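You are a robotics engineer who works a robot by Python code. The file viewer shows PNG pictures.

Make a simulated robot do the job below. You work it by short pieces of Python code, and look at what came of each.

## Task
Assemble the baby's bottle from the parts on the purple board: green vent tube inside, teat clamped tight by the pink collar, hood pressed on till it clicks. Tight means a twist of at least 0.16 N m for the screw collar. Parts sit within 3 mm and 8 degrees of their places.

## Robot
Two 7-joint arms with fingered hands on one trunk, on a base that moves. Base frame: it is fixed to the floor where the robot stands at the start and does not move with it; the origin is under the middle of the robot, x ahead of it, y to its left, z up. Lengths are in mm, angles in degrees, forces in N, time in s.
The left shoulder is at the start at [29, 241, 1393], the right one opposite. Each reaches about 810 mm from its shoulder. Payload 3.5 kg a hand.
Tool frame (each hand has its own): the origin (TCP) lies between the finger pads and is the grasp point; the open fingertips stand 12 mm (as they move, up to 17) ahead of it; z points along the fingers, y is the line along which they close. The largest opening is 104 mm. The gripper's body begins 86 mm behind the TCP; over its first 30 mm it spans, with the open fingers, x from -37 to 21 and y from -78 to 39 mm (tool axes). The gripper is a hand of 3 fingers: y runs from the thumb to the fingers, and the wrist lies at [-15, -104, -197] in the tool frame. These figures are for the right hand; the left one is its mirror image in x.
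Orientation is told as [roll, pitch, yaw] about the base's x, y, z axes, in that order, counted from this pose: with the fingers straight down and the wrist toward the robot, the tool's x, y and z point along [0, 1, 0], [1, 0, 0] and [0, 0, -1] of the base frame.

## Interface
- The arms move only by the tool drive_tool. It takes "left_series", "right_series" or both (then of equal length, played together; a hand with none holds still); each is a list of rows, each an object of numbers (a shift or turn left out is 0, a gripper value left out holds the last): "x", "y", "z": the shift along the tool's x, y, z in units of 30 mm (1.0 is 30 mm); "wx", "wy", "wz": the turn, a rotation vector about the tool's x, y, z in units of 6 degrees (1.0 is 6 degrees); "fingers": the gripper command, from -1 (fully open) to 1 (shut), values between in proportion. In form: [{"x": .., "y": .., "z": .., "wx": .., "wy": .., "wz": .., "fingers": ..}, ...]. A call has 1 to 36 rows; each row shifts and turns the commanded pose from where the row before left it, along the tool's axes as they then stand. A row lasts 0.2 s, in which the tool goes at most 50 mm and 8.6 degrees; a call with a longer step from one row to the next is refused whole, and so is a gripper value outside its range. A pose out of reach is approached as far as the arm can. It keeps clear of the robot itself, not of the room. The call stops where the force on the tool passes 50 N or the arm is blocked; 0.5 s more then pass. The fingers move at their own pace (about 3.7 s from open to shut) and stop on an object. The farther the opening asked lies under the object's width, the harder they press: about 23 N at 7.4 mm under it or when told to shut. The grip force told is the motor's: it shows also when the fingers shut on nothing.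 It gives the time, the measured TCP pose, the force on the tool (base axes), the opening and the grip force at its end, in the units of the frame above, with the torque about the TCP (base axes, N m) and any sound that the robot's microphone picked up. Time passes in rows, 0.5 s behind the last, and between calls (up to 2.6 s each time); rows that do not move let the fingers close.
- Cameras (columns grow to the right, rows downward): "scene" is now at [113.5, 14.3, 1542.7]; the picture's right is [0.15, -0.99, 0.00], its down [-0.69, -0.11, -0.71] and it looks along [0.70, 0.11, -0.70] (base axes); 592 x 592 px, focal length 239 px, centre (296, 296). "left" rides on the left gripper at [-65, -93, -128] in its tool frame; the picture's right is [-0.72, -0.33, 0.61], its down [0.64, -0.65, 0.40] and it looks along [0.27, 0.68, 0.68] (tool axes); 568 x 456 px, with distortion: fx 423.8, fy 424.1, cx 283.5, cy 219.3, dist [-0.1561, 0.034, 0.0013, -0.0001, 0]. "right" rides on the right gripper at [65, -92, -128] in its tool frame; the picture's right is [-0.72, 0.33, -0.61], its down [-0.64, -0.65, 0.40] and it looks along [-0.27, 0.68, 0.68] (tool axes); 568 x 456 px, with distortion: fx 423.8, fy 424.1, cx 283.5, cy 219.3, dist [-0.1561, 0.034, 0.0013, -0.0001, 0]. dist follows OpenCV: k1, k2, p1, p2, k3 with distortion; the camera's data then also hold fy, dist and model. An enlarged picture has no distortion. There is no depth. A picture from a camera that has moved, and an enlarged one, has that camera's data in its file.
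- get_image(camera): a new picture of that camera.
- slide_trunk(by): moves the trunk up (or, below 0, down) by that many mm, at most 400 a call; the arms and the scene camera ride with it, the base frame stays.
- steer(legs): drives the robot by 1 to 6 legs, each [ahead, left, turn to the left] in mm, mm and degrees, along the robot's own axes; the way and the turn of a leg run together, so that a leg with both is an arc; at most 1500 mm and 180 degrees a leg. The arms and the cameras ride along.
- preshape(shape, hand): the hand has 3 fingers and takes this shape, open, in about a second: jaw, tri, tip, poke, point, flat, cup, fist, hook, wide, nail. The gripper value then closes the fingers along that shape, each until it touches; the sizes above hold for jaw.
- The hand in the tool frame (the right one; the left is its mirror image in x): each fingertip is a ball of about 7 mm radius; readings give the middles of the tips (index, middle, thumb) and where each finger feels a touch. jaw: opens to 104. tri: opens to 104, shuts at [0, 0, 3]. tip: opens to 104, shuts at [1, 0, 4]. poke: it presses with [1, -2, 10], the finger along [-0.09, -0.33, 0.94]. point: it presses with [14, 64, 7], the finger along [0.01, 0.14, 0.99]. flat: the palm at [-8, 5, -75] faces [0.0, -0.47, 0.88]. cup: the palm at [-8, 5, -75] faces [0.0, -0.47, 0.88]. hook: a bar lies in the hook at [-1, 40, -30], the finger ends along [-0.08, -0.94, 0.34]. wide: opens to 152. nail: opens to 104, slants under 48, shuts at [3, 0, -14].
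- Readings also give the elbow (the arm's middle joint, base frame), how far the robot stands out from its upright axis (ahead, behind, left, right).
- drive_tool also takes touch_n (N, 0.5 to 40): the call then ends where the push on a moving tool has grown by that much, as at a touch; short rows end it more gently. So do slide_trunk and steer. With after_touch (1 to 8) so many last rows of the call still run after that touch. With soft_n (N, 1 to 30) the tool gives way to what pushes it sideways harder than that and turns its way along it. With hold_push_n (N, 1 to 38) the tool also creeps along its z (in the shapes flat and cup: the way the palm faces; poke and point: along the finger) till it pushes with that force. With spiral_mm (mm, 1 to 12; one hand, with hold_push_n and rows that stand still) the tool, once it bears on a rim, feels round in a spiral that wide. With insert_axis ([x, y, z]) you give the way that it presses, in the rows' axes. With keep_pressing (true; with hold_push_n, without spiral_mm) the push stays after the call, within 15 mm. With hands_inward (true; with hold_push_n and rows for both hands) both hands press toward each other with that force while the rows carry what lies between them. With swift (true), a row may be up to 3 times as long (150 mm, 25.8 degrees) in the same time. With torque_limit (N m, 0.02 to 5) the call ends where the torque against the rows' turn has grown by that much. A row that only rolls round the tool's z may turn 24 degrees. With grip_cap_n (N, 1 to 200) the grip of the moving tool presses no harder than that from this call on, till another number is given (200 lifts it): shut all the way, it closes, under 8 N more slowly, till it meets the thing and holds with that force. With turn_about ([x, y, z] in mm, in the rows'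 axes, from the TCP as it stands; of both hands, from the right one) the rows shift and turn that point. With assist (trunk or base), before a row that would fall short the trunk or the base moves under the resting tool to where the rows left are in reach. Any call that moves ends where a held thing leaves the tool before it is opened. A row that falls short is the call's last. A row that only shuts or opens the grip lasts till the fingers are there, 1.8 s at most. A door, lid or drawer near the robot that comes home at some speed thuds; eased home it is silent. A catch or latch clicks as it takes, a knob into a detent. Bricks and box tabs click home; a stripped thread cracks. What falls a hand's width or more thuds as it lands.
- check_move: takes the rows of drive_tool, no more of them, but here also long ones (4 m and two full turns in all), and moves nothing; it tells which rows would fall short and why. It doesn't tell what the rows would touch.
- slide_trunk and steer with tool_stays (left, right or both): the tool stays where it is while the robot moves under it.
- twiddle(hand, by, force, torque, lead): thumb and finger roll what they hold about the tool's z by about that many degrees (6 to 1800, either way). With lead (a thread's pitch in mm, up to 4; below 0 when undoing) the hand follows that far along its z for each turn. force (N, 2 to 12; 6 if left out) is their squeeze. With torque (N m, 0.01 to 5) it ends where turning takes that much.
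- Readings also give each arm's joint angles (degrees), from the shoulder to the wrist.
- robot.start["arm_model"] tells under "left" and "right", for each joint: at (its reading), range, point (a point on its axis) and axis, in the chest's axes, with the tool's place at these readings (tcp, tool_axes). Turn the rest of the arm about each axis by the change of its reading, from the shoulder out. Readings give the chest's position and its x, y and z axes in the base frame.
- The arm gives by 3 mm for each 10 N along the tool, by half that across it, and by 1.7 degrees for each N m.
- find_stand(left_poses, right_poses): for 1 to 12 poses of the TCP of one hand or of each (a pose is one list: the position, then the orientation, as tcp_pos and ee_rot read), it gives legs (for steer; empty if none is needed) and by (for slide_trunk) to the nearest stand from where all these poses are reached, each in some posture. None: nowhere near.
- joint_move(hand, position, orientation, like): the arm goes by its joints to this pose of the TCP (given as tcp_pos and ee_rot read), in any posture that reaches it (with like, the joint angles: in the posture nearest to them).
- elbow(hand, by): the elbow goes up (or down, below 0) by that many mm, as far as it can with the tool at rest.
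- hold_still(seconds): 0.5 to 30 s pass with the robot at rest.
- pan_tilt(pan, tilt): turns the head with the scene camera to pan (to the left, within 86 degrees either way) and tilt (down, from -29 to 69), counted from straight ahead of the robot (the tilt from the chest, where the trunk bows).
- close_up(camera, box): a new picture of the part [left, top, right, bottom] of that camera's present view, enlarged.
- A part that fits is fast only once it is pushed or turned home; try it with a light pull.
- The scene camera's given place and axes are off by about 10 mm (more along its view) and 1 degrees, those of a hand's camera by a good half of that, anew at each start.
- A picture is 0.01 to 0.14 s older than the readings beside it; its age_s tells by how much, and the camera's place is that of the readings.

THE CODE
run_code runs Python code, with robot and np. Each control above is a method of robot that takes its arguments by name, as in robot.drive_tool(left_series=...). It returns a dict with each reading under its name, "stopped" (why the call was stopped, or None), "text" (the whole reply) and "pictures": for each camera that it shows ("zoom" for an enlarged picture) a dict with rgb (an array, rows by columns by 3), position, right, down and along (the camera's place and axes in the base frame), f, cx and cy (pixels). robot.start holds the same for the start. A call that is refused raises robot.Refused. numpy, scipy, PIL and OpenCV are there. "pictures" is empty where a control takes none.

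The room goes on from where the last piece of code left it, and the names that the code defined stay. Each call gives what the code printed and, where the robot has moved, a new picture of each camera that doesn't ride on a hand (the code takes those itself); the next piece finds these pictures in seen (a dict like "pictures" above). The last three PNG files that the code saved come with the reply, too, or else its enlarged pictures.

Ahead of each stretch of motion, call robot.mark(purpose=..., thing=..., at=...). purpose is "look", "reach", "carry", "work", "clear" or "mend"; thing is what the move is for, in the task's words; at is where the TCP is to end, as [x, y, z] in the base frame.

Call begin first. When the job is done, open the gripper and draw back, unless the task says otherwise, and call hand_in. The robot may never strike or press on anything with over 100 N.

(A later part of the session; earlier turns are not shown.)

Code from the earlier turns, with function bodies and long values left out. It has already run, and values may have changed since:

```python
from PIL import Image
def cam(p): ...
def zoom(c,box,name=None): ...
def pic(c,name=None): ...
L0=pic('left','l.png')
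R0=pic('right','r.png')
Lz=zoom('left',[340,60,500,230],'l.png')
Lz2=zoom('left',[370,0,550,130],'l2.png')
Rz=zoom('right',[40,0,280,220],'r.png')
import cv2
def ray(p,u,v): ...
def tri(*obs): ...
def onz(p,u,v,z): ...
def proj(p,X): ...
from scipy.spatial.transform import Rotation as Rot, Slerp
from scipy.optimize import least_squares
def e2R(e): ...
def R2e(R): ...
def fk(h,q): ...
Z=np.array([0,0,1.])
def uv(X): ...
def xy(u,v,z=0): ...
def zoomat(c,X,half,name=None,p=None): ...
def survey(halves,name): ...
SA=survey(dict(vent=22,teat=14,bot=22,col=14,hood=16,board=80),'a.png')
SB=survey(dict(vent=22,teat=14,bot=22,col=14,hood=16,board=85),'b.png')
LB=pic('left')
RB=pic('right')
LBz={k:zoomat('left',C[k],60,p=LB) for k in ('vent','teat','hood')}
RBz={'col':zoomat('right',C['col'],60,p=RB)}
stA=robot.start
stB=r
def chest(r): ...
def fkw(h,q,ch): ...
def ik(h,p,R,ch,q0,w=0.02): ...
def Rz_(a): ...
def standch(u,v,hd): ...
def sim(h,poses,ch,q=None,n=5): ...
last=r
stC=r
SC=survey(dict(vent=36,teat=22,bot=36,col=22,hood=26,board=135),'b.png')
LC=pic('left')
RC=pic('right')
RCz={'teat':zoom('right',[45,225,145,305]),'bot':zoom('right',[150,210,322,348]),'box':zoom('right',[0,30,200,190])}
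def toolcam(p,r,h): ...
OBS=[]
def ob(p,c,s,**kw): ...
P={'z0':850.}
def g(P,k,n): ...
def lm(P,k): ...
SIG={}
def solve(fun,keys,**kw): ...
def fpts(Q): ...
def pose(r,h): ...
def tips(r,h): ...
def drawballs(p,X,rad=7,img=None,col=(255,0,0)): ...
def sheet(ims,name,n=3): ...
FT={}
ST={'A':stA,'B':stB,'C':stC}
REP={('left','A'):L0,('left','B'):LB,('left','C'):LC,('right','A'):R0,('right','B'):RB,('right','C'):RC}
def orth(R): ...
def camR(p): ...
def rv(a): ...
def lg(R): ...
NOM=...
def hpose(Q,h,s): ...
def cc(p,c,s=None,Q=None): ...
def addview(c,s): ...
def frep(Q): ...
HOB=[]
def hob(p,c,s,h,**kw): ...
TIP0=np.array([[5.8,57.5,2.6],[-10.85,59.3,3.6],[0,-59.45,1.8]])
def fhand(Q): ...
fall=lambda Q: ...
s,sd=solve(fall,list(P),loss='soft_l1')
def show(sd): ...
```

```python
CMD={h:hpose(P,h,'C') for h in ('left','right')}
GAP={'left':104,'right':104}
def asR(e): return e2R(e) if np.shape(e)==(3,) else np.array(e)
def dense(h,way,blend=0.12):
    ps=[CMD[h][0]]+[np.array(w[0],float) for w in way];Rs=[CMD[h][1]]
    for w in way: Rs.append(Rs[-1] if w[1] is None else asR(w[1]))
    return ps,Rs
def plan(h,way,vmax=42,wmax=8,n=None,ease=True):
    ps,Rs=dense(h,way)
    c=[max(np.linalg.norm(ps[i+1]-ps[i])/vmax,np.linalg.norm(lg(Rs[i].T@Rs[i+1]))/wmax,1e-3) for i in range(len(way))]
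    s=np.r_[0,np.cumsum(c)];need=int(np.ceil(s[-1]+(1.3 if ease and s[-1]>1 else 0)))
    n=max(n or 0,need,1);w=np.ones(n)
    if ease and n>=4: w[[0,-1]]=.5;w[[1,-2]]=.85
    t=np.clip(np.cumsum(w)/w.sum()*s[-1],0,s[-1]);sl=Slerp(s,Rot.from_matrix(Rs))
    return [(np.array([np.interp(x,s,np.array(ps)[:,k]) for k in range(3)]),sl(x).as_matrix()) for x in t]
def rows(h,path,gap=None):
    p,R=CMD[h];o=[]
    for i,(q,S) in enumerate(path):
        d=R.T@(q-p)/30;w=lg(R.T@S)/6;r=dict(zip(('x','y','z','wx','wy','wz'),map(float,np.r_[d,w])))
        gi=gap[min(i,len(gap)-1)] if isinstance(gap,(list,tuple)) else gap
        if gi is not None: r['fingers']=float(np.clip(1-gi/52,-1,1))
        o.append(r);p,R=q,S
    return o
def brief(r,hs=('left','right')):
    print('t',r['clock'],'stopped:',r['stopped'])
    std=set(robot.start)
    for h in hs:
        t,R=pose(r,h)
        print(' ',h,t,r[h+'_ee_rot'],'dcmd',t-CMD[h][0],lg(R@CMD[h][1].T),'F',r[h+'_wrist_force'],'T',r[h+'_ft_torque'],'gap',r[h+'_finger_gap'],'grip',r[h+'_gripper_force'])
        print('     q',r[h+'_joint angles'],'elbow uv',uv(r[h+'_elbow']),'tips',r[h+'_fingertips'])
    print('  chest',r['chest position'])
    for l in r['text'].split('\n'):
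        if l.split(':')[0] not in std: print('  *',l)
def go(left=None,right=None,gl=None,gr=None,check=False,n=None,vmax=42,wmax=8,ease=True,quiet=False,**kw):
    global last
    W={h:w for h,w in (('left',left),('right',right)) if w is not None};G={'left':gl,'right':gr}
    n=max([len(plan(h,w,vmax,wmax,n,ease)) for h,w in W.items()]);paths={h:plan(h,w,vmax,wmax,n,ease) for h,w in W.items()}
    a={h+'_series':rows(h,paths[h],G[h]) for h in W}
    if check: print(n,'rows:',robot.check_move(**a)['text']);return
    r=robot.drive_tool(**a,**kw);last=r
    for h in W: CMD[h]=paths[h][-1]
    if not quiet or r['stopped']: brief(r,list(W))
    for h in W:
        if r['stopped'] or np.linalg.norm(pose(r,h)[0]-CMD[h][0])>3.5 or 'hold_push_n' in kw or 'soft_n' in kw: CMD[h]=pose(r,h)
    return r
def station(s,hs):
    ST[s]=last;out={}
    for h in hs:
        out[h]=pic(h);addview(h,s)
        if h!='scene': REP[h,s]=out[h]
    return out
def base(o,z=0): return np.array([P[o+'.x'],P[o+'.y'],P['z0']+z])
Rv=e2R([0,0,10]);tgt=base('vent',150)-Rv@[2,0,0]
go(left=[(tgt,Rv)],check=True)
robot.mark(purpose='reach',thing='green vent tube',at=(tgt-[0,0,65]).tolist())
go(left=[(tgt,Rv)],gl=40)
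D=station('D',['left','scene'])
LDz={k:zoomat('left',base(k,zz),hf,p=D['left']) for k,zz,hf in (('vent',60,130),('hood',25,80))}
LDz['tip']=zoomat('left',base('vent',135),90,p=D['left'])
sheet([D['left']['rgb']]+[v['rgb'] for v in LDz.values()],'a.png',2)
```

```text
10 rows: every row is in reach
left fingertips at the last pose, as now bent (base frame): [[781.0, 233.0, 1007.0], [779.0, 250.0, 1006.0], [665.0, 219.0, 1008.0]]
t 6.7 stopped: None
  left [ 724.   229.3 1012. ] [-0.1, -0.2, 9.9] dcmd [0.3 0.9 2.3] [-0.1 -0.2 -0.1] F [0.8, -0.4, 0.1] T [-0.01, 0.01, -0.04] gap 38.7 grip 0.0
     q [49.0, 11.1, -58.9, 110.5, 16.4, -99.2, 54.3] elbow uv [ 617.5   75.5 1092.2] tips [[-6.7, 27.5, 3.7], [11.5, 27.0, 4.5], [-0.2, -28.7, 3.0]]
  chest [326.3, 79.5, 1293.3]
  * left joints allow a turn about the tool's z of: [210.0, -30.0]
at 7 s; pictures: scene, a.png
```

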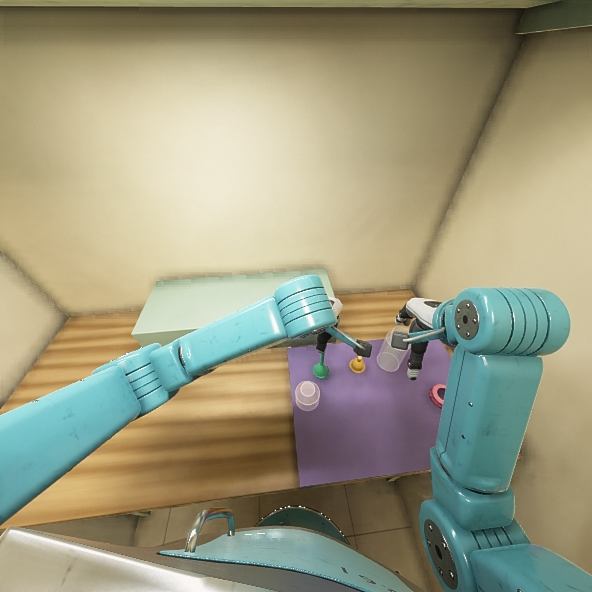

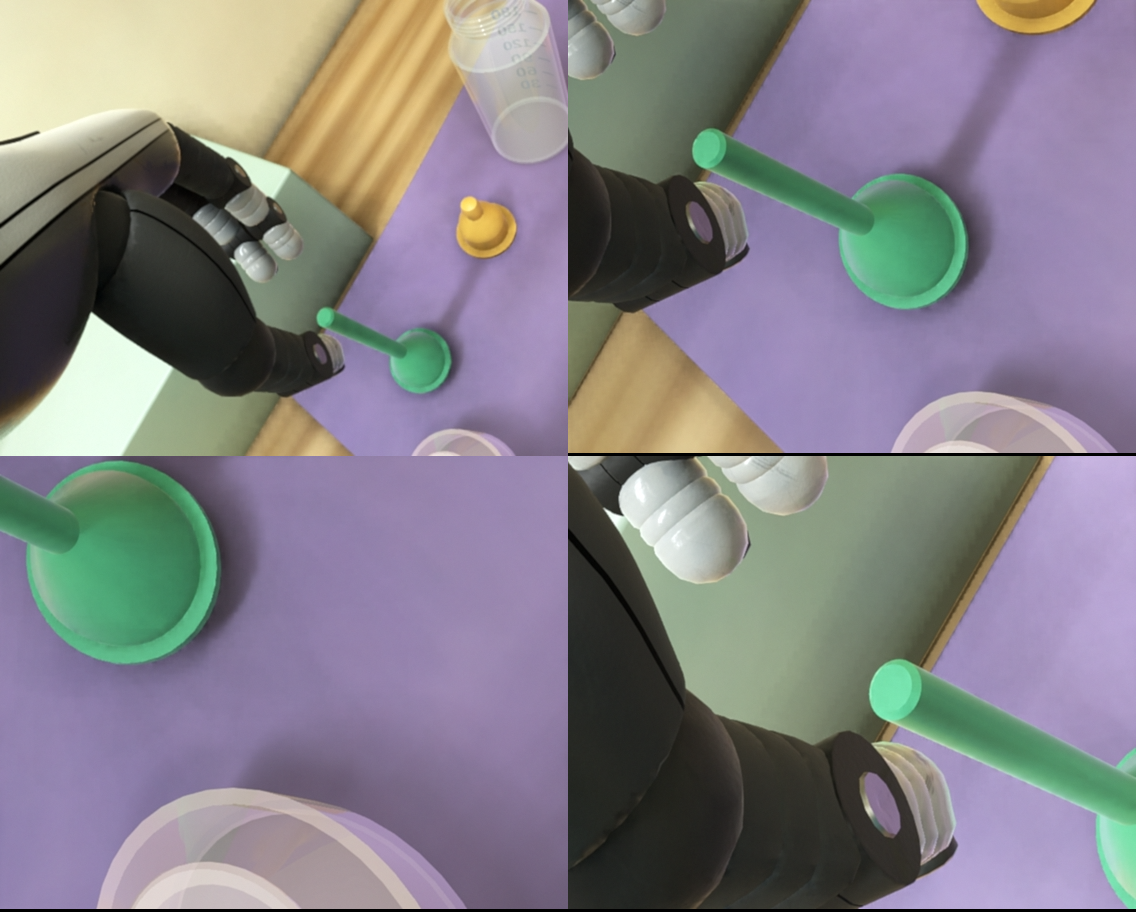

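```python
from scipy.ndimage import map_coordinates,gaussian_filter
LDz['teat']=zoom('left',[436,188,536,268]);LDz['bot']=zoom('left',[360,0,568,168])
ob(LDz['tip'],'left','D',vent_tip=(894-568,691-456));ob(LDz['vent'],'left','D',vent_fl=(903.5-568,241))
ob(D['left'],'left','D',teat_tip=(468,204))
s,sd=solve(fall,list(P),loss='soft_l1');show(sd)
CIR={'vent':dict(fl=(12.7,21),tip=(125,3.6)),
     'teat':dict(b=(0,21),fl=(2,21),cyl=(12,15.5),tip=(42.2,4.7)),
     'col':dict(b=(0,28.5),top=(17.8,16.2)),
     'hood':dict(b=(0,28.5),sh=(34,28.5),shi=(34,26.3),top=(53,17),topi=(53,14.7)),
     'bot':dict(b=(0,29),sh=(98,29),shi=(98,27),top=(129.4,21))}
ZK={'shi':'sh','topi':'top'}
for o in CIR:
    for c,(z_,r_) in CIR[o].items():
        P[f'r.{o}_{c}']=float(r_)
        if c!='b': P.setdefault(f'{o}_{ZK.get(c,c)}',float(z_))
PROF={'vent':[(0,13),(10,13),(10.01,21),(12.6,21),(12.7,18),(16,18),(42,4.6),(125,4.6)],
      'teat':[(0,21),(2,21),(2.01,15.5),(12,15.5),(20,13),(27,5.5),(38,6),(42,4.7)],
      'col':[(0,28.5),(9,28.5),(9.01,25),(17.7,25)]}
def cpts(Q,o,c,ph):
    z_=0 if c=='b' else Q[f'{o}_{ZK.get(c,c)}'];r_=Q[f'r.{o}_{c}']
    return np.stack([Q[o+'.x']+r_*np.cos(ph),Q[o+'.y']+r_*np.sin(ph),np.full_like(ph,Q['z0']+z_)],1)
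def snap(q,X,X2,rng,thr=1.2,sig=1.0):
    m=proj(q,X);t=proj(q,X2)-m;t/=np.linalg.norm(t,axis=1)[:,None];n=np.stack([t[:,1],-t[:,0]],1)
    im=gaussian_filter(q['rgb'].astype(float),(sig,sig,0));ss=np.arange(-rng,rng+.01,.25);H,W=im.shape[:2]
    pr=0
    for dt in (-2,0,2):
        S=m[:,None]+n[:,None]*ss[None,:,None]+t[:,None]*dt
        pr=pr+np.stack([map_coordinates(im[...,k],[S[...,1]-.5*0,S[...,0]-.5*0],order=2,mode='nearest') for k in range(3)],-1)/3
    gr=np.linalg.norm(np.gradient(pr,.25,axis=1),axis=-1);i=(gr*np.exp(-(ss/rng)**2*.7)).argmax(1)
    ok=(gr[np.arange(len(i)),i]>thr)&(i>1)&(i<len(ss)-2)&(m[:,0]>rng+2)&(m[:,1]>rng+2)&(m[:,0]<W-rng-3)&(m[:,1]<H-rng-3)
    return m+n*ss[i][:,None],n,ok,pr
def visible(o,X,cp):
    if o not in PROF: return np.ones(len(X),bool)
    pf=np.array(PROF[o]);d=cp-X;d/=np.linalg.norm(d,axis=1)[:,None]
    S=X[:,None]+d[:,None]*np.arange(1.5,150,.5)[None,:,None]-base(o)
    rr=np.interp(S[...,2],pf[:,0],pf[:,1],left=-9,right=-9)
    return ~(np.hypot(S[...,0],S[...,1])<rr+.5).any(1)
EV=[(SA[o],'scene','A',o) for o in CIR]+[(SB[o],'scene','B',o) for o in CIR]+[(SC[o],'scene','C',o) for o in CIR]+[(LBz[o],'left','B',o) for o in LBz]+\
   [(Lz,'left','A',o) for o in('vent','teat','hood')]+[(Lz2,'left','A',o) for o in('bot','col')]+[(Rz,'right','A',o) for o in('bot','col','teat')]+[(RBz['col'],'right','B','col')]+\
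   [(RCz[o],'right','C',o) for o in('teat','bot')]+[(LDz[o],'left','D',o) for o in('teat','bot','vent','hood')]
def collect(rng):
    global EO;EO=[]
    for p,c,s,o in EV:
        q=cc(p,c,s);E=[]
        for k in CIR[o]:
            if (o,k)==('vent','tip'): continue
            ph=np.linspace(0,2*np.pi,48 if P[f'r.{o}_{k}']>10 else 16,endpoint=False);X=cpts(P,o,k,ph)
            m,n,ok,pr=snap(q,X,cpts(P,o,k,ph+.01),rng);ok&=visible(o,X,q['position'])
            d=q['position']-base(o);front=(np.cos(ph)*d[0]+np.sin(ph)*d[1])/np.hypot(*d[:2])
            if k=='b': ok&=front>.15
            if (o,k)==('bot','top'): ok&=front<.1
            if o in('bot','col'): ok&=(pr.mean(-1).min(1)>(110 if o=='bot' else 0))&((pr[...,0]-pr[...,1]).min(1)>-15)
            if ok.sum()>3: E.append((k,ph[ok],m[ok],n[ok]))
        EO.append((p,c,s,o,E))
def fedge(Q):
    out=[]
    for p,c,s,o,E in EO:
        q=cc(p,c,s,Q)
        for k,ph,m,n in E: out.append(((proj(q,cpts(Q,o,k,ph))-m)*n).sum(1)/1.5)
    return np.concatenate(out)
def fpts2(Q): return fpts(Q)*.6
fall2=lambda Q:np.r_[fpts2(Q),frep(Q),fhand(Q),fedge(Q)]
import time;t0=time.time()
collect(5);solve(fedge,[k for k in P if k.startswith('r.')]+['teat_cyl'],loss='cauchy')
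collect(3.5);s,sd=solve(fall2,list(P),loss='soft_l1',max_nfev=12);show(sd);print(time.time()-t0,np.std(fedge(P))*1.5)
def over(i):
    p,c,s,o,E=EO[i];q=cc(p,c,s);im=np.ascontiguousarray(p['rgb'].copy())
    for k,ph,m,n in E:
        for a,b in zip(proj(q,cpts(P,o,k,ph)),m):
            cv2.circle(im,(int(a[0]*16),int(a[1]*16)),20,(255,0,0),-1,cv2.LINE_AA,4);cv2.circle(im,(int(b[0]*16),int(b[1]*16)),14,(0,0,255),-1,cv2.LINE_AA,4)
    return im
sheet([over(i) for i in (10,12,13,-7,-6,-5,-4,-3,-2)],'a.png')
```

```text
z0 861.85 1.87 | vent.x 721.64 1.2 | vent.y 230.18 0.52 | teat.x 786.77 1.41 | teat.y 154.57 0.53 | bot.x 838.03 1.67 | bot.y 87.82 0.56 | col.x 806.45 2.12 | col.y -47.03 0.65 | hood.x 645.8 1.16 | hood.y 228.57 0.49 | fl.x 743.57 1.46 | fl.y 343.99 0.92 | fr.x 999.48 2.46 | fr.y -10.71 1.08 | nr.x 748.82 2.27 | nr.y -191.11 1.29 | nl.x 493.94 1.39 | nl.y 163.32 1.02 | vent_tip 125.26 1.19 | vent_fl 13.06 1.22 | teat_tip 42.13 0.99 | teat_fl 1.44 0.99 | bot_top 129.03 0.61 | bot_sh 97.36 0.82 | col_top 17.22 1.47 | hood_top 52.57 1.21 | hood_sh 33.83 1.23 | m.scene0 6.49 1.42 | m.scene1 1.82 1.38 | m.scene2 9.22 1.31 | m.scene3 0.25 0.13 | m.scene4 -0.65 0.12 | m.scene5 0.3 0.09 | m.left0 -2.18 0.61 | m.left1 1.93 0.65 | m.left2 -5.04 1.53 | m.left3 0.35 0.12 | m.left4 -0.1 0.12 | m.left5 -0.28 0.13 | m.right0 -1.7 0.65 | m.right1 2.86 0.65 | m.right2 11.5 1.64 | m.right3 0.24 0.14 | m.right4 0.04 0.14 | m.right5 -0.1 0.15 | dip0 14.65 0.69 | dip1 51.97 1.53 | dip2 -12.56 1.44 | pip0 16.69 0.73 | pip1 43.41 1.54 | pip2 -36.19 1.42 | thp0 10.43 0.82 | thp1 -53.8 1.25 | thp2 -19.33 1.64 | 
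z0 861.37 1.17 | vent.x 721.92 1.02 | vent.y 230.13 0.4 | teat.x 786.4 1.1 | teat.y 154.23 0.41 | bot.x 837.9 1.17 | bot.y 87.65 0.43 | col.x 805.96 1.22 | col.y -47.37 0.46 | hood.x 645.79 0.97 | hood.y 228.42 0.36 | fl.x 743.29 1.3 | fl.y 343.62 0.88 | fr.x 999.85 2.39 | fr.y -11.43 1.26 | nr.x 749.67 2.35 | nr.y -191.77 1.54 | nl.x 493.78 1.58 | nl.y 163.01 1.31 | vent_tip 125.2 0.43 | vent_fl 13.14 0.26 | teat_tip 42.9 0.19 | teat_fl 2.44 0.18 | bot_top 129.46 0.23 | bot_sh 97.98 0.18 | col_top 18.41 0.15 | hood_top 52.87 0.17 | hood_sh 34.08 0.16 | m.scene0 5.76 0.84 | m.scene1 0.86 0.8 | m.scene2 8.89 1.23 | m.scene3 0.16 0.07 | m.scene4 -0.59 0.07 | m.scene5 0.24 0.07 | m.left0 -2.64 0.46 | m.left1 2.07 0.5 | m.left2 -5.02 1.24 | m.left3 0.35 0.08 | m.left4 0.02 0.07 | m.left5 -0.34 0.07 | m.right0 -1.67 0.51 | m.right1 3.3 0.51 | m.right2 11.56 1.36 | m.right3 0.27 0.09 | m.right4 0.05 0.09 | m.right5 -0.13 0.07 | dip0 14.29 0.58 | dip1 52.36 1.38 | dip2 -12.14 1.31 | pip0 16.46 0.62 | pip1 43.62 1.42 | pip2 -36.04 1.3 | thp0 10.45 0.64 | thp1 -53.98 1.1 | thp2 -19.73 1.43 | r.vent_fl 20.68 0.05 | r.vent_tip 20236.15 0.0 | r.teat_b 20.12 0.2 | r.teat_fl 20.6 0.04 | r.teat_cyl 15.64 0.04 | teat_cyl 13.28 0.2 | r.teat_tip 5.01 0.03 | r.col_b 28.63 0.12 | r.col_top 16.03 0.04 | r.hood_b 28.15 0.07 | r.hood_sh 28.48 0.05 | r.hood_shi 26.69 0.05 | r.hood_top 16.88 0.03 | r.hood_topi 13.99 0.03 | r.bot_b 28.43 0.12 | r.bot_sh 28.9 0.06 | r.bot_shi 27.17 0.06 | r.bot_top 20.93 0.1 | 
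21.18153953552246 1.219992626540722
at 7 s; pictures: a.png
```

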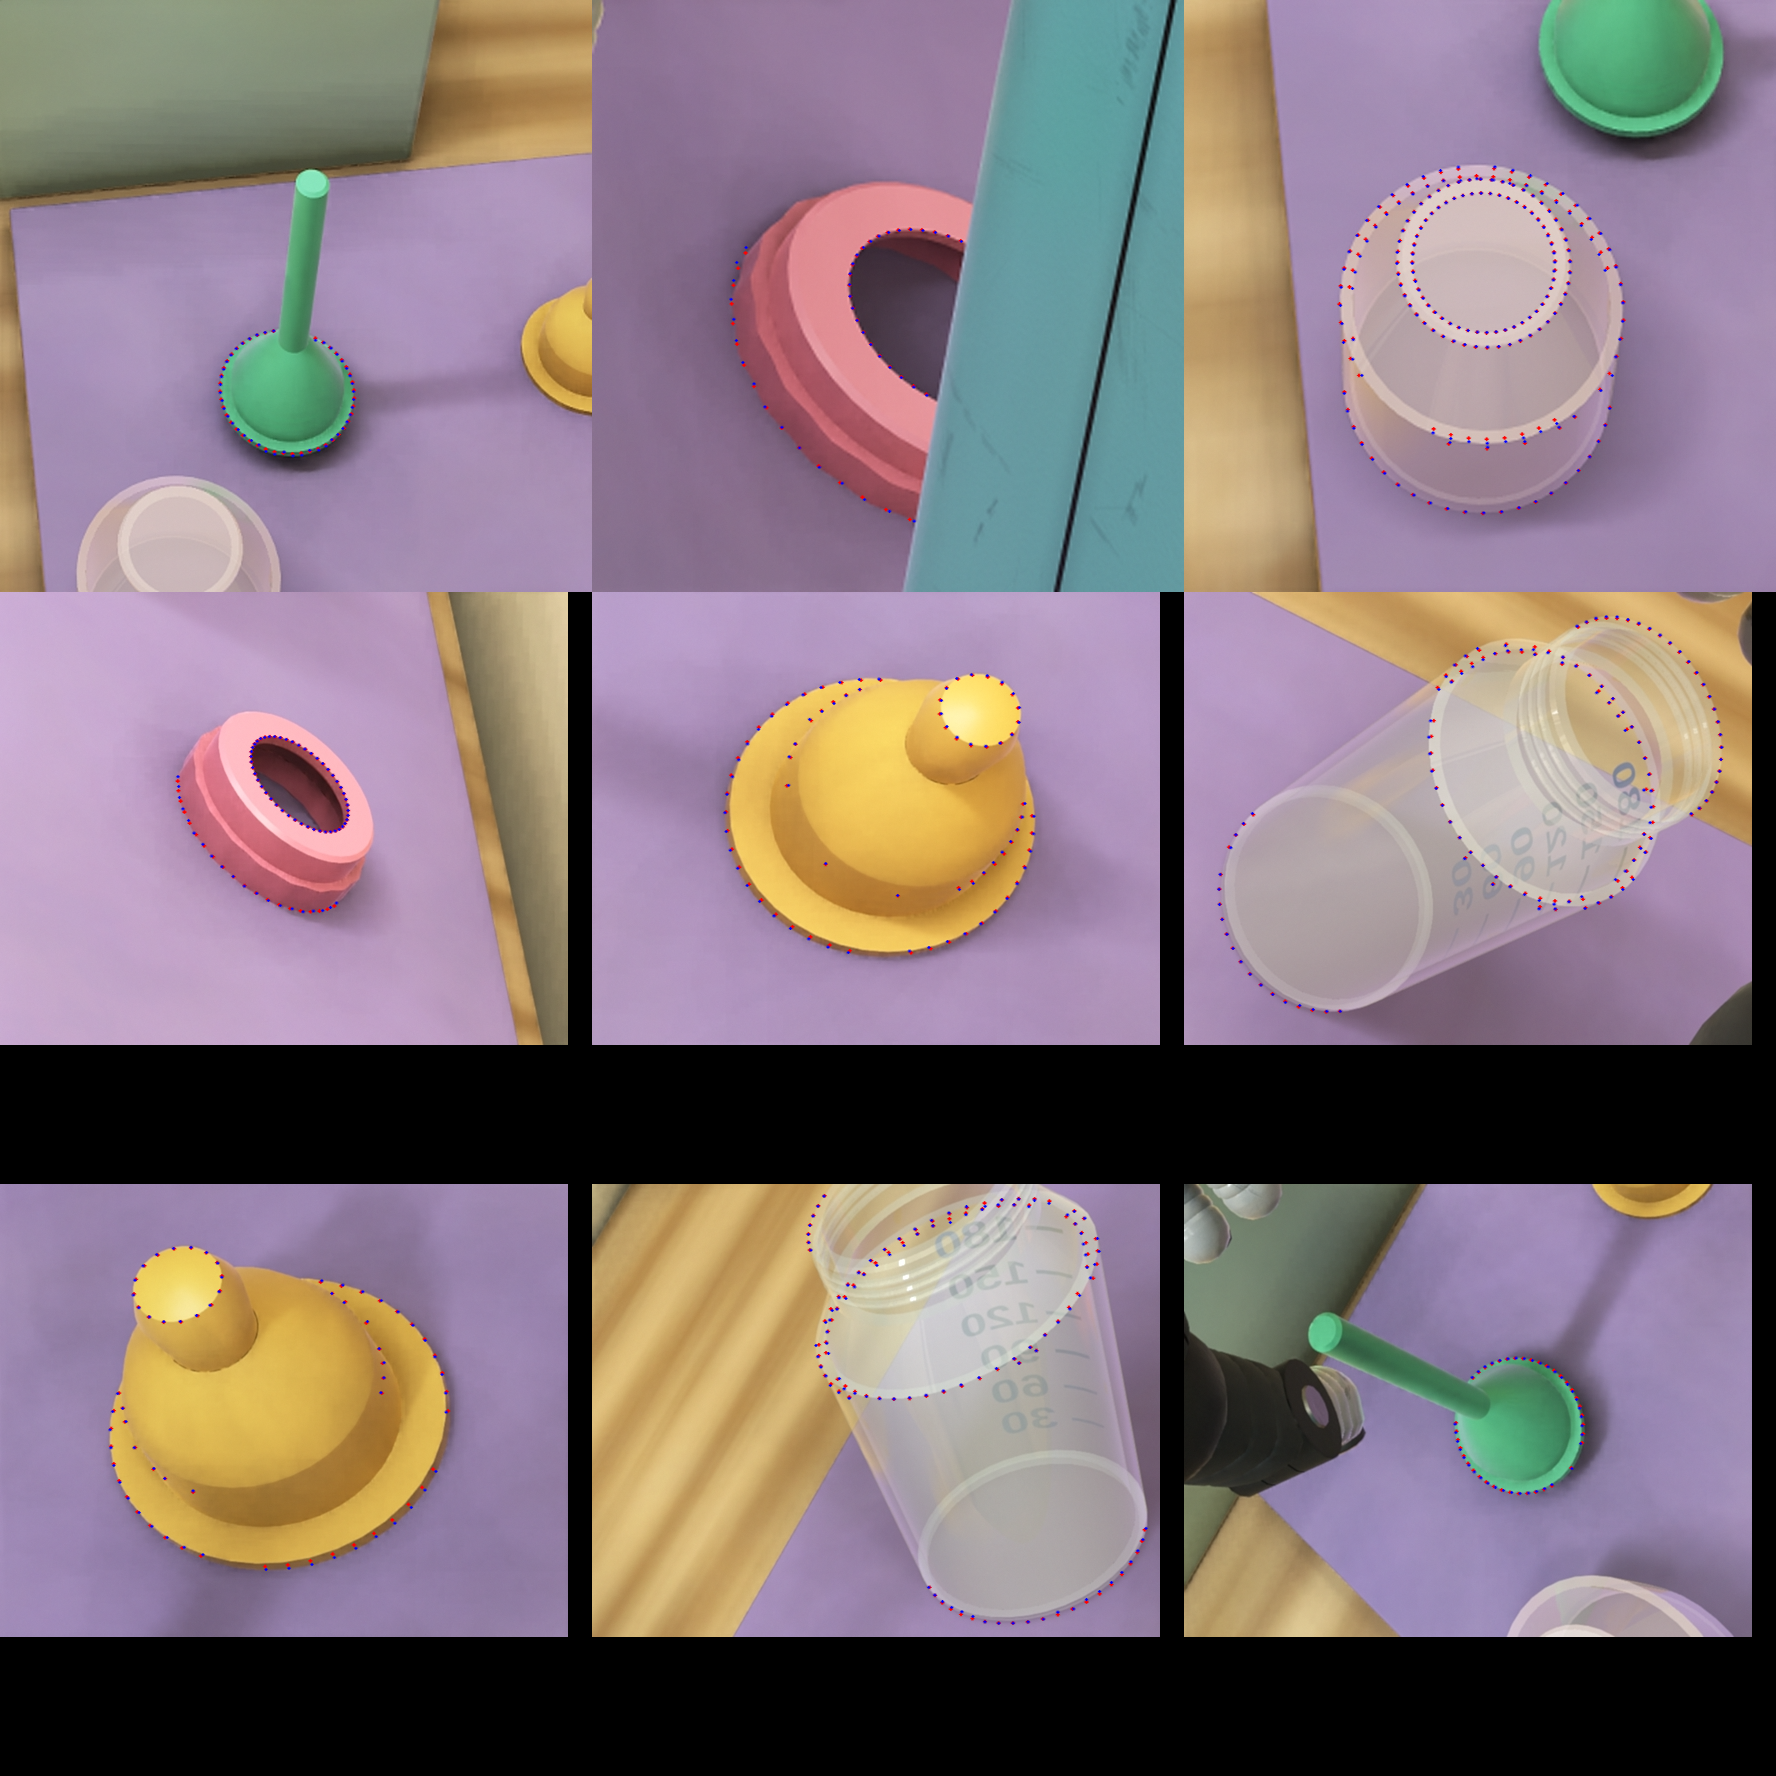

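```python
del P['r.vent_tip'];del CIR['vent']['tip']
print(hpose(P,'left','D')[0],CMD['left'][0])
CMD['left']=hpose(P,'left','D')
tgt=base('vent',88)-Rv@[2,0,0]
robot.mark(purpose='reach',thing='green vent tube',at=tgt.tolist())
go(left=[(tgt,Rv)],gl=24,n=5)
E_=station('E',['left']);LEz=zoomat('left',base('vent',70),150,p=E_['left'])
go(left=[(tgt,Rv)],gl=0,grip_cap_n=12)
F_=station('F',['left']);LFz=zoomat('left',base('vent',70),150,p=F_['left'])
def circ(X,ax,r,n=48):
    ax=np.array(ax,float);ax/=np.linalg.norm(ax);a=np.cross(ax,[1,0,0] if abs(ax[0])<.8 else [0,1,0]);a/=np.linalg.norm(a);b=np.cross(ax,a)
    ph=np.linspace(0,2*np.pi,n,endpoint=False)[:,None];return X+r*(np.cos(ph)*a+np.sin(ph)*b)
def dots(q,X,im=None,col=(255,0,0)):
    im=np.ascontiguousarray(q['rgb'].copy() if im is None else im)
    for a in proj(q,X):
        if np.abs(a).max()<3000: cv2.circle(im,(int(a[0]*16),int(a[1]*16)),16,col,-1,cv2.LINE_AA,4)
    return im
Xv=np.vstack([circ(base('vent',13.1),Z,20.7),circ(base('vent',124.5),Z,4.6,16)])
sheet([dots(cc(LEz,'left','E'),Xv),dots(cc(LFz,'left','F'),Xv),zoomat('left',CMD['left'][0],60)['rgb']],'a.png')
```

```text
[ 724.2  229.2 1011.2] [ 723.7  228.4 1009.7]
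t 8.1 stopped: None
  left [723.2 229.3 947.9] [0.0, -0.1, 9.9] dcmd [ 0.9  1.1 -1.5] [ 0.  -0.1 -0.1] F [0.6, 0.5, 0.1] T [0.03, -0.03, 0.0] gap 23.7 grip 0.1
     q [43.2, 12.7, -62.4, 105.8, 11.1, -89.9, 55.2] elbow uv [ 598.4   86.7 1070.6] tips [[-6.3, 17.9, 4.3], [11.6, 18.5, 3.5], [0.1, -19.2, 2.4]]
  chest [326.5, 79.5, 1293.3]
  * left joints allow a turn about the tool's z of: [160.0, -50.0]
t 9.8 stopped: None
  left [723.4 229.2 948.3] [0.0, -0.1, 9.9] dcmd [ 1.1  1.  -1.1] [ 0.  -0.1 -0.1] F [0.6, -0.3, -0.4] T [0.02, -0.02, -0.02] gap 0.0 grip 10.1
     q [43.2, 12.7, -62.4, 105.9, 11.1, -89.9, 55.2] elbow uv [ 598.4   86.7 1070.6] tips [[-5.4, 6.0, 4.1], [10.6, 5.1, 4.1], [0.3, -5.6, 2.1]]
  chest [326.5, 79.6, 1293.3]
  * left_mean force: [-0.1, -0.01, 0.33]
  * left_touch: [[-1.9, 4.4, 4.2], [6.8, 4.1, 4.1], [0.4, -0.6, 1.5]]
  * right_mean force: [0.18, 0.13, 0.02]
  * left joints allow a turn about the tool's z of: [160.0, -50.0]
at 10 s; pictures: scene, a.png
```

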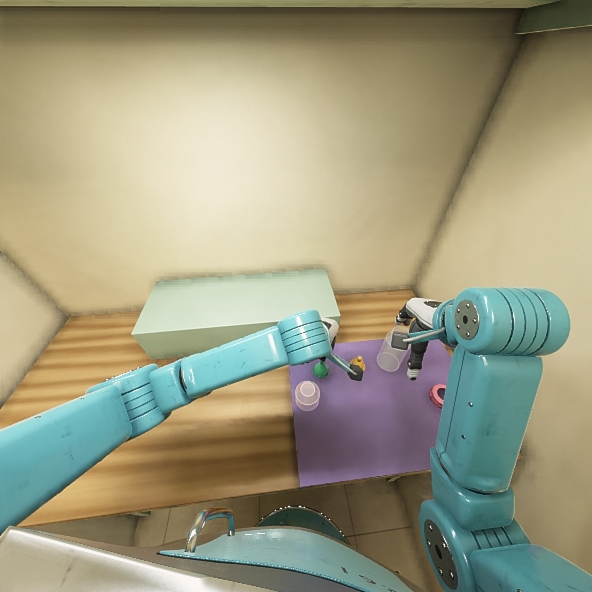

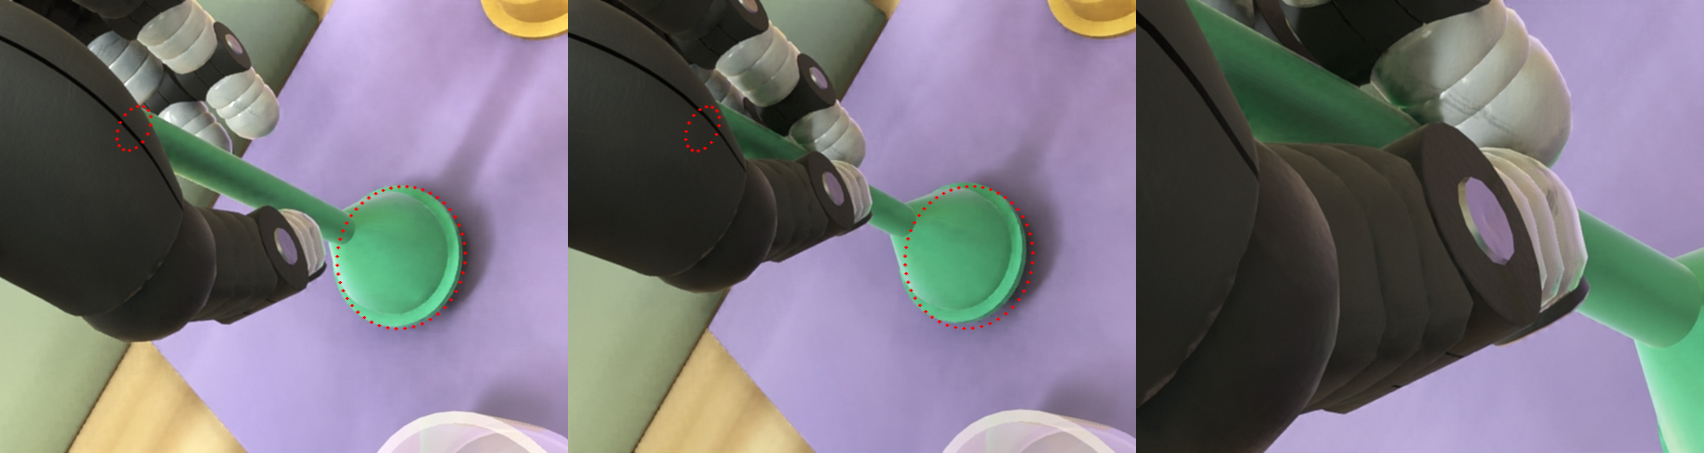

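```python
EV.append((LEz,'left','E','vent'))
collect(4);s,sd=solve(fall2,list(P),loss='soft_l1',max_nfev=8);show(sd)
CMD['left']=tuple(hpose(P,'left','E'));CMD['right']=hpose(P,'right','C');print(CMD['left'][0],CMD['right'][0])
RL=e2R([-90,0,20]);RR=e2R([90,0,20]);ax=RL[:,2]
H=xy(705,-255,1060)
wl=[(CMD['left'][0]+[0,0,55],None),(H-84*ax,RL)]
wr=[(CMD['right'][0]+[-8,12,6],e2R([30,0,20])),(H-50*ax,RR)]
def camdist(wl,wr,**k):
    n=max(len(plan('left',wl,**k)),len(plan('right',wr,**k)))
    for (p,R),(q,S) in zip(plan('left',wl,n=n,**k),plan('right',wr,n=n,**k)):
        print(round(np.linalg.norm(p+R@NOM['left'][0]-q-S@NOM['right'][0])),'rwrist',uv(q+S@[-15,-104,-197]).round(),'rtcp',uv(q).round(),'l end',uv(p+R@[0,0,88]).round())
camdist(wl,wr,vmax=25)
go(left=wl,right=wr,vmax=25,check=True)
```

```text
code11:41: RuntimeWarning: invalid value encountered in sqrt
  sd=np.sqrt(np.diag(np.linalg.pinv(s.jac.T@s.jac)));return s,dict(zip(keys,sd))
z0 860.97 1.12 | vent.x 721.97 0.99 | vent.y 230.2 0.4 | teat.x 786.74 1.06 | teat.y 154.21 0.41 | bot.x 838.09 1.12 | bot.y 87.6 0.43 | col.x 805.84 1.18 | col.y -47.58 0.45 | hood.x 645.93 0.94 | hood.y 228.56 0.37 | fl.x 743.51 1.27 | fl.y 343.66 0.87 | fr.x 999.88 2.37 | fr.y -11.87 1.27 | nr.x 749.79 2.31 | nr.y -192.05 1.52 | nl.x 493.76 1.56 | nl.y 163.18 1.31 | vent_tip 125.39 0.42 | vent_fl 13.94 0.21 | teat_tip 42.76 0.18 | teat_fl 2.56 0.18 | bot_top 129.6 0.22 | bot_sh 98.28 0.18 | col_top 18.8 0.18 | hood_top 52.93 0.17 | hood_sh 34.36 0.16 | m.scene0 4.65 1.01 | m.scene1 0.98 0.8 | m.scene2 8.65 1.23 | m.scene3 0.17 0.07 | m.scene4 -0.51 0.08 | m.scene5 0.25 0.07 | m.left0 -2.97 0.47 | m.left1 2.14 0.51 | m.left2 -4.45 1.24 | m.left3 0.33 0.08 | m.left4 0.11 0.07 | m.left5 -0.37 0.08 | m.right0 -1.34 0.51 | m.right1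 3.14 0.51 | m.right2 11.71 1.34 | m.right3 0.22 0.1 | m.right4 -0.01 0.09 | m.right5 -0.11 0.08 | dip0 14.02 0.57 | dip1 52.74 1.38 | dip2 -11.79 1.3 | pip0 16.11 0.63 | pip1 44.08 1.43 | pip2 -35.58 1.31 | thp0 10.06 0.64 | thp1 -53.65 1.09 | thp2 -19.16 1.41 | r.vent_fl 20.6 0.04 | r.teat_b 3181.33 nan | r.teat_fl 20.55 0.03 | r.teat_cyl 15.55 0.04 | teat_cyl 13.09 0.2 | r.teat_tip 5.03 0.03 | r.col_b 28.37 0.16 | r.col_top 16.04 0.04 | r.hood_b 28.15 0.07 | r.hood_sh 28.45 0.05 | r.hood_shi 26.61 0.06 | r.hood_top 16.89 0.03 | r.hood_topi 13.95 0.03 | r.bot_b 28.45 0.12 | r.bot_sh 28.84 0.07 | r.bot_shi 27.29 0.06 | r.bot_top 20.95 0.09 | 
[723.7 229.7 947.7] [ 755.1   80.  1053.6]
110 rwrist [ 553. -372. 1250.] rtcp [ 660. -374. 1054.] l end [ 722. -236.  872.]
103 rwrist [ 548. -388. 1248.] rtcp [ 660. -371. 1055.] l end [ 722. -236.  893.]
99 rwrist [ 542. -405. 1243.] rtcp [ 660. -368. 1057.] l end [ 721. -236.  915.]
123 rwrist [ 537. -422. 1235.] rtcp [ 660. -365. 1058.] l end [ 718. -242.  921.]
153 rwrist [ 531. -437. 1225.] rtcp [ 660. -362. 1059.] l end [ 714. -248.  929.]
175 rwrist [ 531. -441. 1212.] rtcp [ 665. -348. 1060.] l end [ 711. -253.  938.]
194 rwrist [ 533. -440. 1197.] rtcp [ 672. -331. 1060.] l end [ 708. -258.  949.]
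213 rwrist [ 536. -437. 1180.] rtcp [ 678. -314. 1060.] l end [ 706. -262.  961.]
231 rwrist [ 538. -433. 1161.] rtcp [ 684. -297. 1060.] l end [ 704. -265.  974.]
248 rwrist [ 542. -426. 1141.] rtcp [ 691. -280. 1060.] l end [ 703. -267.  989.]
263 rwrist [ 546. -417. 1120.] rtcp [ 697. -264. 1060.] l end [ 702. -267. 1004.]
275 rwrist [ 551. -405. 1098.] rtcp [ 704. -247. 1060.] l end [ 702. -267. 1020.]
284 rwrist [ 557. -391. 1075.] rtcp [ 710. -230. 1060.] l end [ 702. -264. 1037.]
289 rwrist [ 562. -377. 1056.] rtcp [ 715. -215. 1060.] l end [ 703. -261. 1051.]
291 rwrist [ 565. -368. 1045.] rtcp [ 719. -207. 1060.] l end [ 704. -259. 1060.]
15 rows: every row is in reach
left fingertips at the last pose, as now bent (base frame): [[697.0, 280.0, 1067.0], [696.0, 279.0, 1050.0], [685.0, 277.0, 1062.0]]
right fingertips at the last pose, as now bent (base frame): [[758.0, 274.0, 1066.0], [759.0, 275.0, 1049.0], [649.0, 233.0, 1060.0]]
at 10 s; pictures: scene
```

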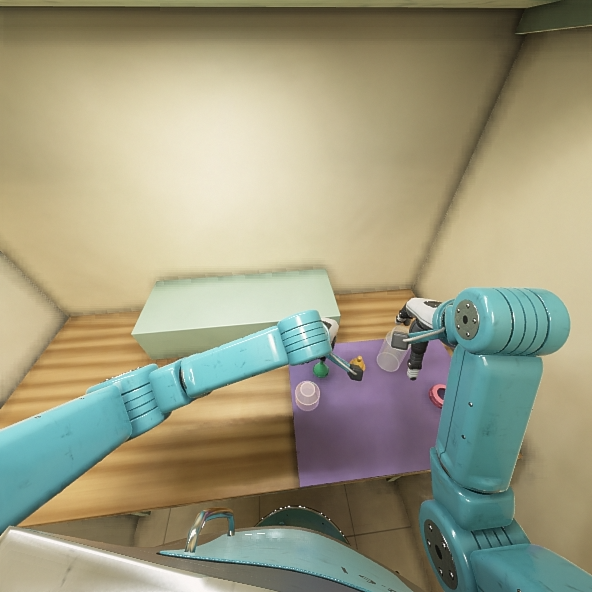

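```python
P['r.teat_b']=20.5;P['teat_fl']=2.;P['vent_fl']=13.;P['vent_flb']=11.;P['r.vent_flb']=20.6;CIR['vent']['flb']=(11,20.6)
def collect(rng):
    global EO;EO=[]
    for p,c,s,o in EV:
        q=cc(p,c,s);E=[]
        for k in CIR[o]:
            ph=np.linspace(0,2*np.pi,48 if P[f'r.{o}_{k}']>10 else 16,endpoint=False);X=cpts(P,o,k,ph)
            m,n,ok,pr=snap(q,X,cpts(P,o,k,ph+.01),rng);ok&=visible(o,X,q['position'])
            d=q['position']-base(o);front=(np.cos(ph)*d[0]+np.sin(ph)*d[1])/np.hypot(*d[:2])
            if o in('vent','teat') and k in('b','fl','flb'):
                f=q['rgb'].astype(float);ch_=(f[...,1]-f[...,0] if o=='vent' else f[...,0]-f[...,2])
                q2=dict(q);q2['rgb']=np.repeat(np.clip(ch_,-35,45)[...,None],3,2)
                m,n,ok,pr=snap(q2,X,cpts(P,o,k,ph+.01),rng+2,thr=6)
                ok&=(visible(o,X,q['position'])&(front<0)) if k=='fl' else front>.15
            if k=='b': ok&=front>.15
            if (o,k)==('bot','top'): ok&=front<.1
            if o in('bot','col'): ok&=(pr.mean(-1).min(1)>(110 if o=='bot' else 0))&((pr[...,0]-pr[...,1]).min(1)>-15)
            if ok.sum()>3: E.append((k,ph[ok],m[ok],n[ok]))
        EO.append((p,c,s,o,E))
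fall2=lambda Q:np.r_[fpts2(Q),frep(Q),fhand(Q),fedge(Q),(Q['r.vent_fl']-Q['r.vent_flb'])/.01,(Q['r.teat_fl']-Q['r.teat_b'])/.01]
collect(4);s,sd=solve(fall2,list(P),loss='soft_l1',max_nfev=10);show(sd)
sheet([over(i) for i in (0,5,10,-8,-3,-1)],'a.png')
CMD['left']=tuple(hpose(P,'left','E'));CMD['right']=hpose(P,'right','C');print(CMD['left'][0],CMD['right'][0])
wl=[(CMD['left'][0]+[0,0,50],None),(H-84*ax,RL)]
wr=[(CMD['right'][0]+[-3,0,6],e2R([35,0,20])),(H+45*ax,RR)]
camdist(wl,wr,vmax=25)
go(left=wl,right=wr,vmax=25,check=True)
```

```text
z0 861.05 1.11 | vent.x 722.19 0.98 | vent.y 230.36 0.4 | teat.x 786.77 1.04 | teat.y 154.24 0.41 | bot.x 838.05 1.12 | bot.y 87.64 0.43 | col.x 805.8 1.18 | col.y -47.57 0.45 | hood.x 645.94 0.94 | hood.y 228.61 0.37 | fl.x 743.49 1.27 | fl.y 343.65 0.87 | fr.x 999.88 2.37 | fr.y -11.87 1.28 | nr.x 749.79 2.31 | nr.y -192.05 1.51 | nl.x 493.76 1.56 | nl.y 163.18 1.31 | vent_tip 125.2 0.42 | vent_fl 13.74 0.33 | teat_tip 42.53 0.12 | teat_fl 2.79 0.23 | bot_top 129.51 0.22 | bot_sh 98.48 0.17 | col_top 18.76 0.23 | hood_top 52.74 0.16 | hood_sh 34.75 0.15 | m.scene0 4.64 1.0 | m.scene1 0.98 0.8 | m.scene2 8.62 1.24 | m.scene3 0.17 0.07 | m.scene4 -0.51 0.08 | m.scene5 0.24 0.07 | m.left0 -2.92 0.47 | m.left1 2.12 0.5 | m.left2 -4.57 1.23 | m.left3 0.31 0.08 | m.left4 0.15 0.07 | m.left5 -0.41 0.08 | m.right0 -1.31 0.51 | m.right1 3.13 0.51 | m.right2 11.77 1.33 | m.right3 0.21 0.1 | m.right4 -0.02 0.09 | m.right5 -0.09 0.08 | dip0 14.03 0.56 | dip1 52.7 1.37 | dip2 -11.75 1.29 | pip0 16.12 0.61 | pip1 44.03 1.42 | pip2 -35.53 1.29 | thp0 10.08 0.62 | thp1 -53.71 1.08 | thp2 -19.12 1.39 | r.vent_fl 20.66 0.08 | r.teat_b 20.63 0.05 | r.teat_fl 20.62 0.05 | r.teat_cyl 15.46 0.04 | teat_cyl 12.75 0.15 | r.teat_tip 5.03 0.03 | r.col_b 28.41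 0.22 | r.col_top 16.03 0.04 | r.hood_b 28.22 0.07 | r.hood_sh 28.31 0.04 | r.hood_shi 26.33 0.06 | r.hood_top 16.88 0.03 | r.hood_topi 13.93 0.03 | r.bot_b 28.5 0.12 | r.bot_sh 28.68 0.07 | r.bot_shi 27.45 0.06 | r.bot_top 20.95 0.09 | vent_flb 11.25 0.21 | r.vent_flb 20.66 0.08 | 
[723.2 229.  947.5] [ 755.2   80.  1053.6]
111 rwrist [ 553. -374. 1250.] rtcp [ 660. -376. 1054.] l end [ 721. -236.  872.]
105 rwrist [ 547. -392. 1247.] rtcp [ 659. -375. 1055.] l end [ 721. -236.  892.]
108 rwrist [ 541. -412. 1242.] rtcp [ 659. -375. 1056.] l end [ 720. -238.  911.]
136 rwrist [ 535. -431. 1234.] rtcp [ 658. -375. 1057.] l end [ 716. -244.  918.]
169 rwrist [ 529. -450. 1224.] rtcp [ 658. -374. 1058.] l end [ 713. -249.  926.]
204 rwrist [ 523. -467. 1212.] rtcp [ 658. -374. 1060.] l end [ 710. -254.  936.]
231 rwrist [ 523. -474. 1197.] rtcp [ 662. -365. 1060.] l end [ 708. -259.  947.]
258 rwrist [ 523. -479. 1180.] rtcp [ 666. -356. 1060.] l end [ 705. -262.  959.]
284 rwrist [ 524. -482. 1161.] rtcp [ 670. -347. 1060.] l end [ 704. -265.  973.]
309 rwrist [ 526. -483. 1141.] rtcp [ 674. -338. 1060.] l end [ 702. -267.  988.]
331 rwrist [ 528. -482. 1120.] rtcp [ 679. -329. 1060.] l end [ 702. -267. 1004.]
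351 rwrist [ 530. -478. 1098.] rtcp [ 683. -320. 1060.] l end [ 702. -267. 1020.]
368 rwrist [ 534. -472. 1075.] rtcp [ 687. -311. 1060.] l end [ 702. -264. 1037.]
380 rwrist [ 537. -465. 1056.] rtcp [ 691. -303. 1060.] l end [ 703. -261. 1051.]
386 rwrist [ 539. -460. 1045.] rtcp [ 693. -298. 1060.] l end [ 704. -259. 1060.]
15 rows: every row is in reach
left fingertips at the last pose, as now bent (base frame): [[697.0, 280.0, 1067.0], [696.0, 280.0, 1050.0], [685.0, 278.0, 1062.0]]
right fingertips at the last pose, as now bent (base frame): [[790.0, 185.0, 1066.0], [791.0, 186.0, 1049.0], [681.0, 144.0, 1060.0]]
at 10 s; pictures: scene, a.png
```

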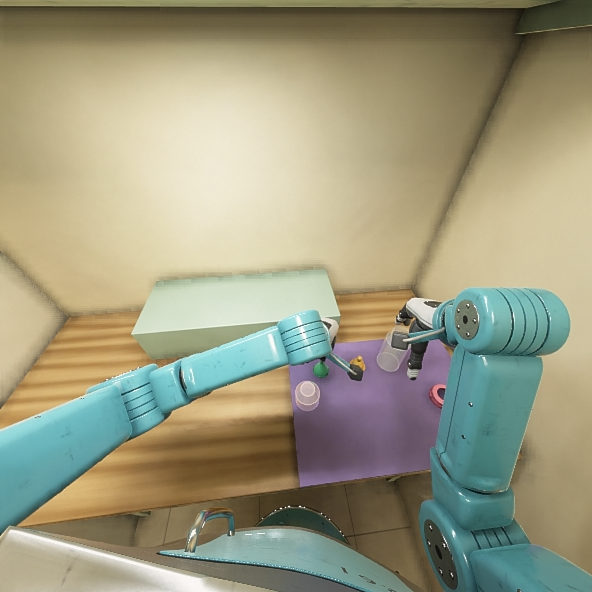

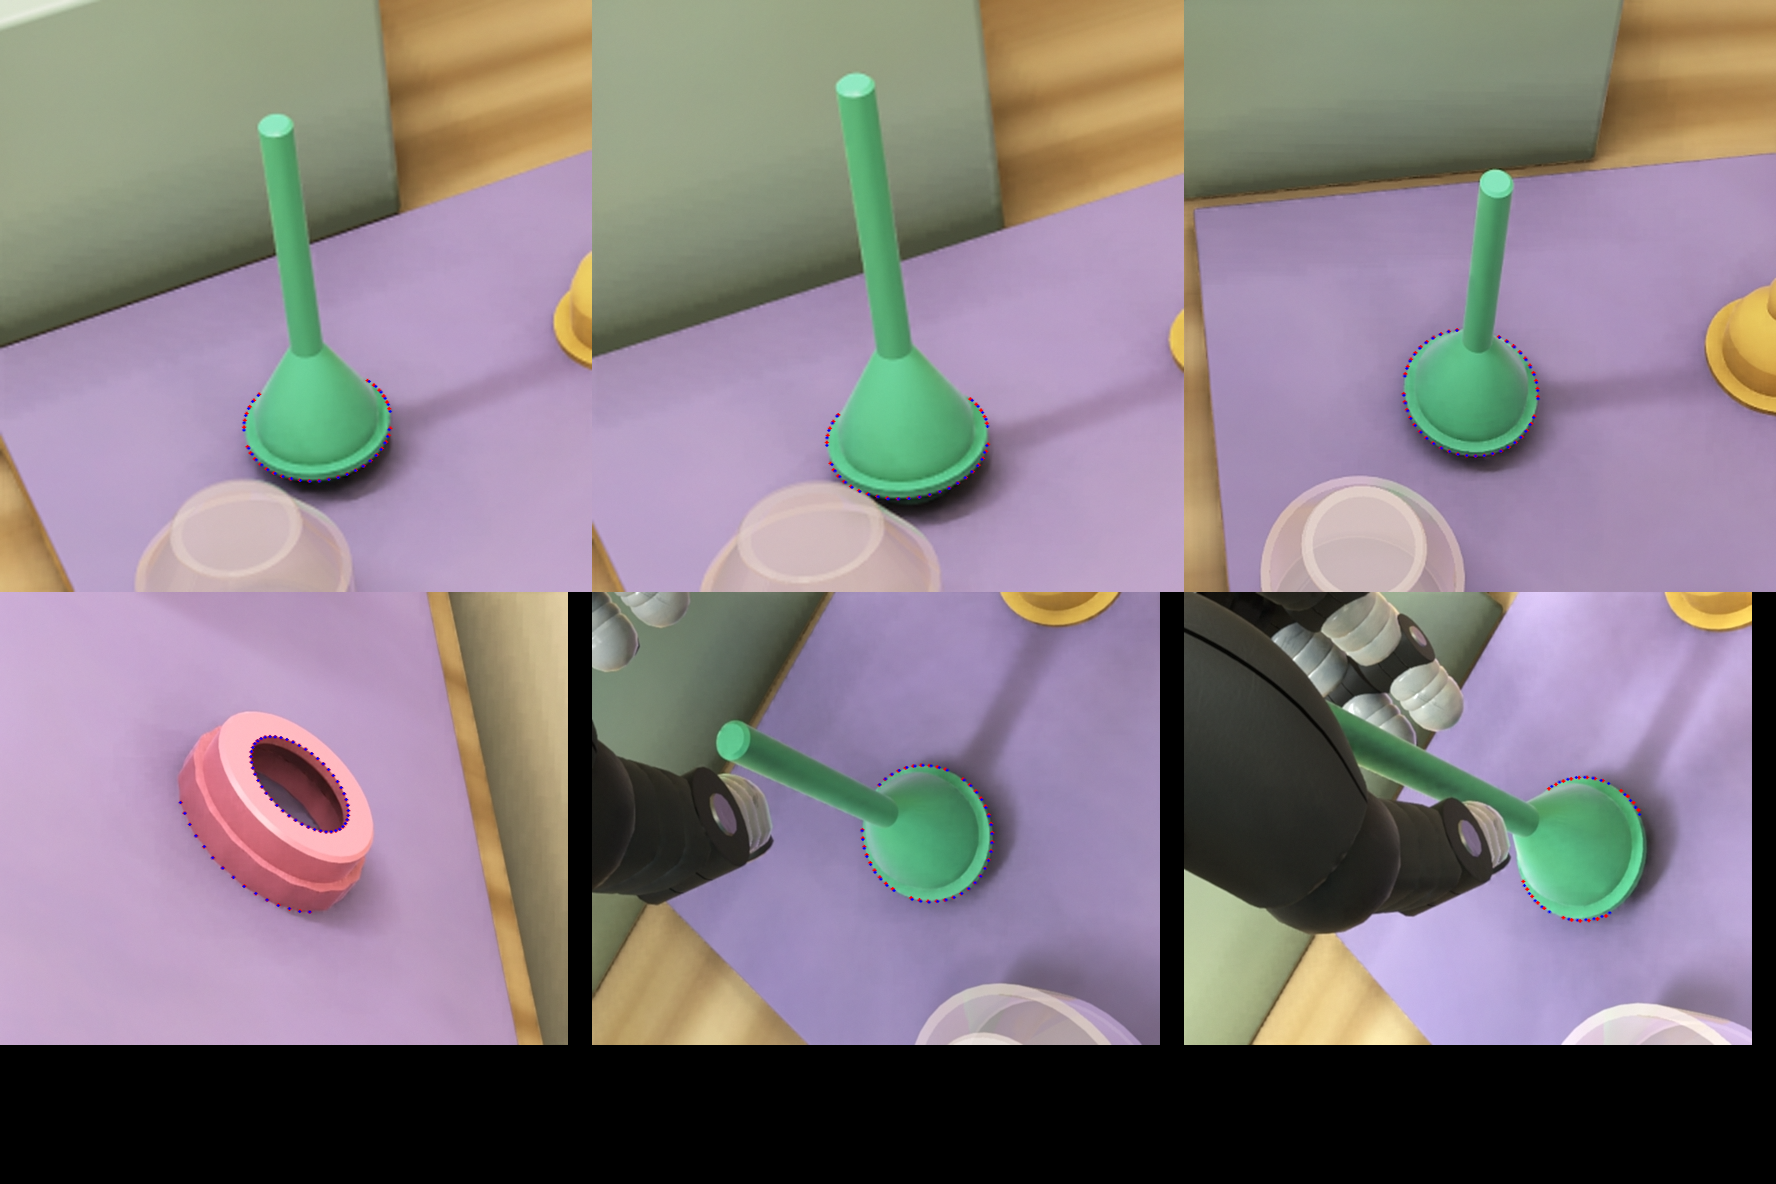

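```python
robot.mark(purpose='carry',thing='green vent tube (turn it over, hand to hand)',at=(H-84*ax).tolist())
go(left=wl,right=wr,vmax=25,gr=46)
G_=station('G',['left','right','scene'])
Gz={c:zoomat(c,H-25*ax,hf,p=G_[c]) for c,hf in (('left',110),('right',110),('scene',50))}
sheet([G_['left']['rgb'],G_['right']['rgb'],zoomat('scene',H,110,p=G_['scene'])['rgb']]+[v['rgb'] for v in Gz.values()],'a.png')
```

```text
t 13.3 stopped: None
  left [ 689.8  282.4 1062.3] [-90.0, 0.0, 20.0] dcmd [-2.8 -0.8  2.3] [0. 0. 0.] F [-0.1, -0.3, -0.4] T [0.0, 0.03, -0.04] gap 0.0 grip 8.3
     q [6.7, 30.4, -22.6, 109.8, 101.1, -25.8, 20.3] elbow uv [ 468.6  232.2 1027.5] tips [[-6.8, 2.7, 3.7], [12.3, 2.1, 4.3], [-0.6, -4.4, 1.6]]
  right [ 737.8  161.7 1059.7] [89.9, -0.2, 19.7] dcmd [ 1.1 -0.3 -0.3] [-0.  -0.2 -0.3] F [-0.1, 0.6, 0.4] T [0.02, -0.01, 0.0] gap 44.3 grip 0.0
     q [0.5, 7.2, -0.9, 110.2, 83.5, -50.7, 21.5] elbow uv [ 270.5 -401.5  994.4] tips [[6.3, 29.8, 3.7], [-11.1, 29.9, 4.3], [-0.3, -31.3, 3.1]]
  chest [326.3, 80.6, 1294.3]
  * left_touch: [[-3.5, 2.5, 2.4], [7.0, 6.2, 3.5], [0.2, 1.3, 2.4]]
  * left joints allow a turn about the tool's z of: [170.0, 0.0]
  * right joints allow a turn about the tool's z of: [190.0, -170.0]
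at 13 s; pictures: scene, a.png
```

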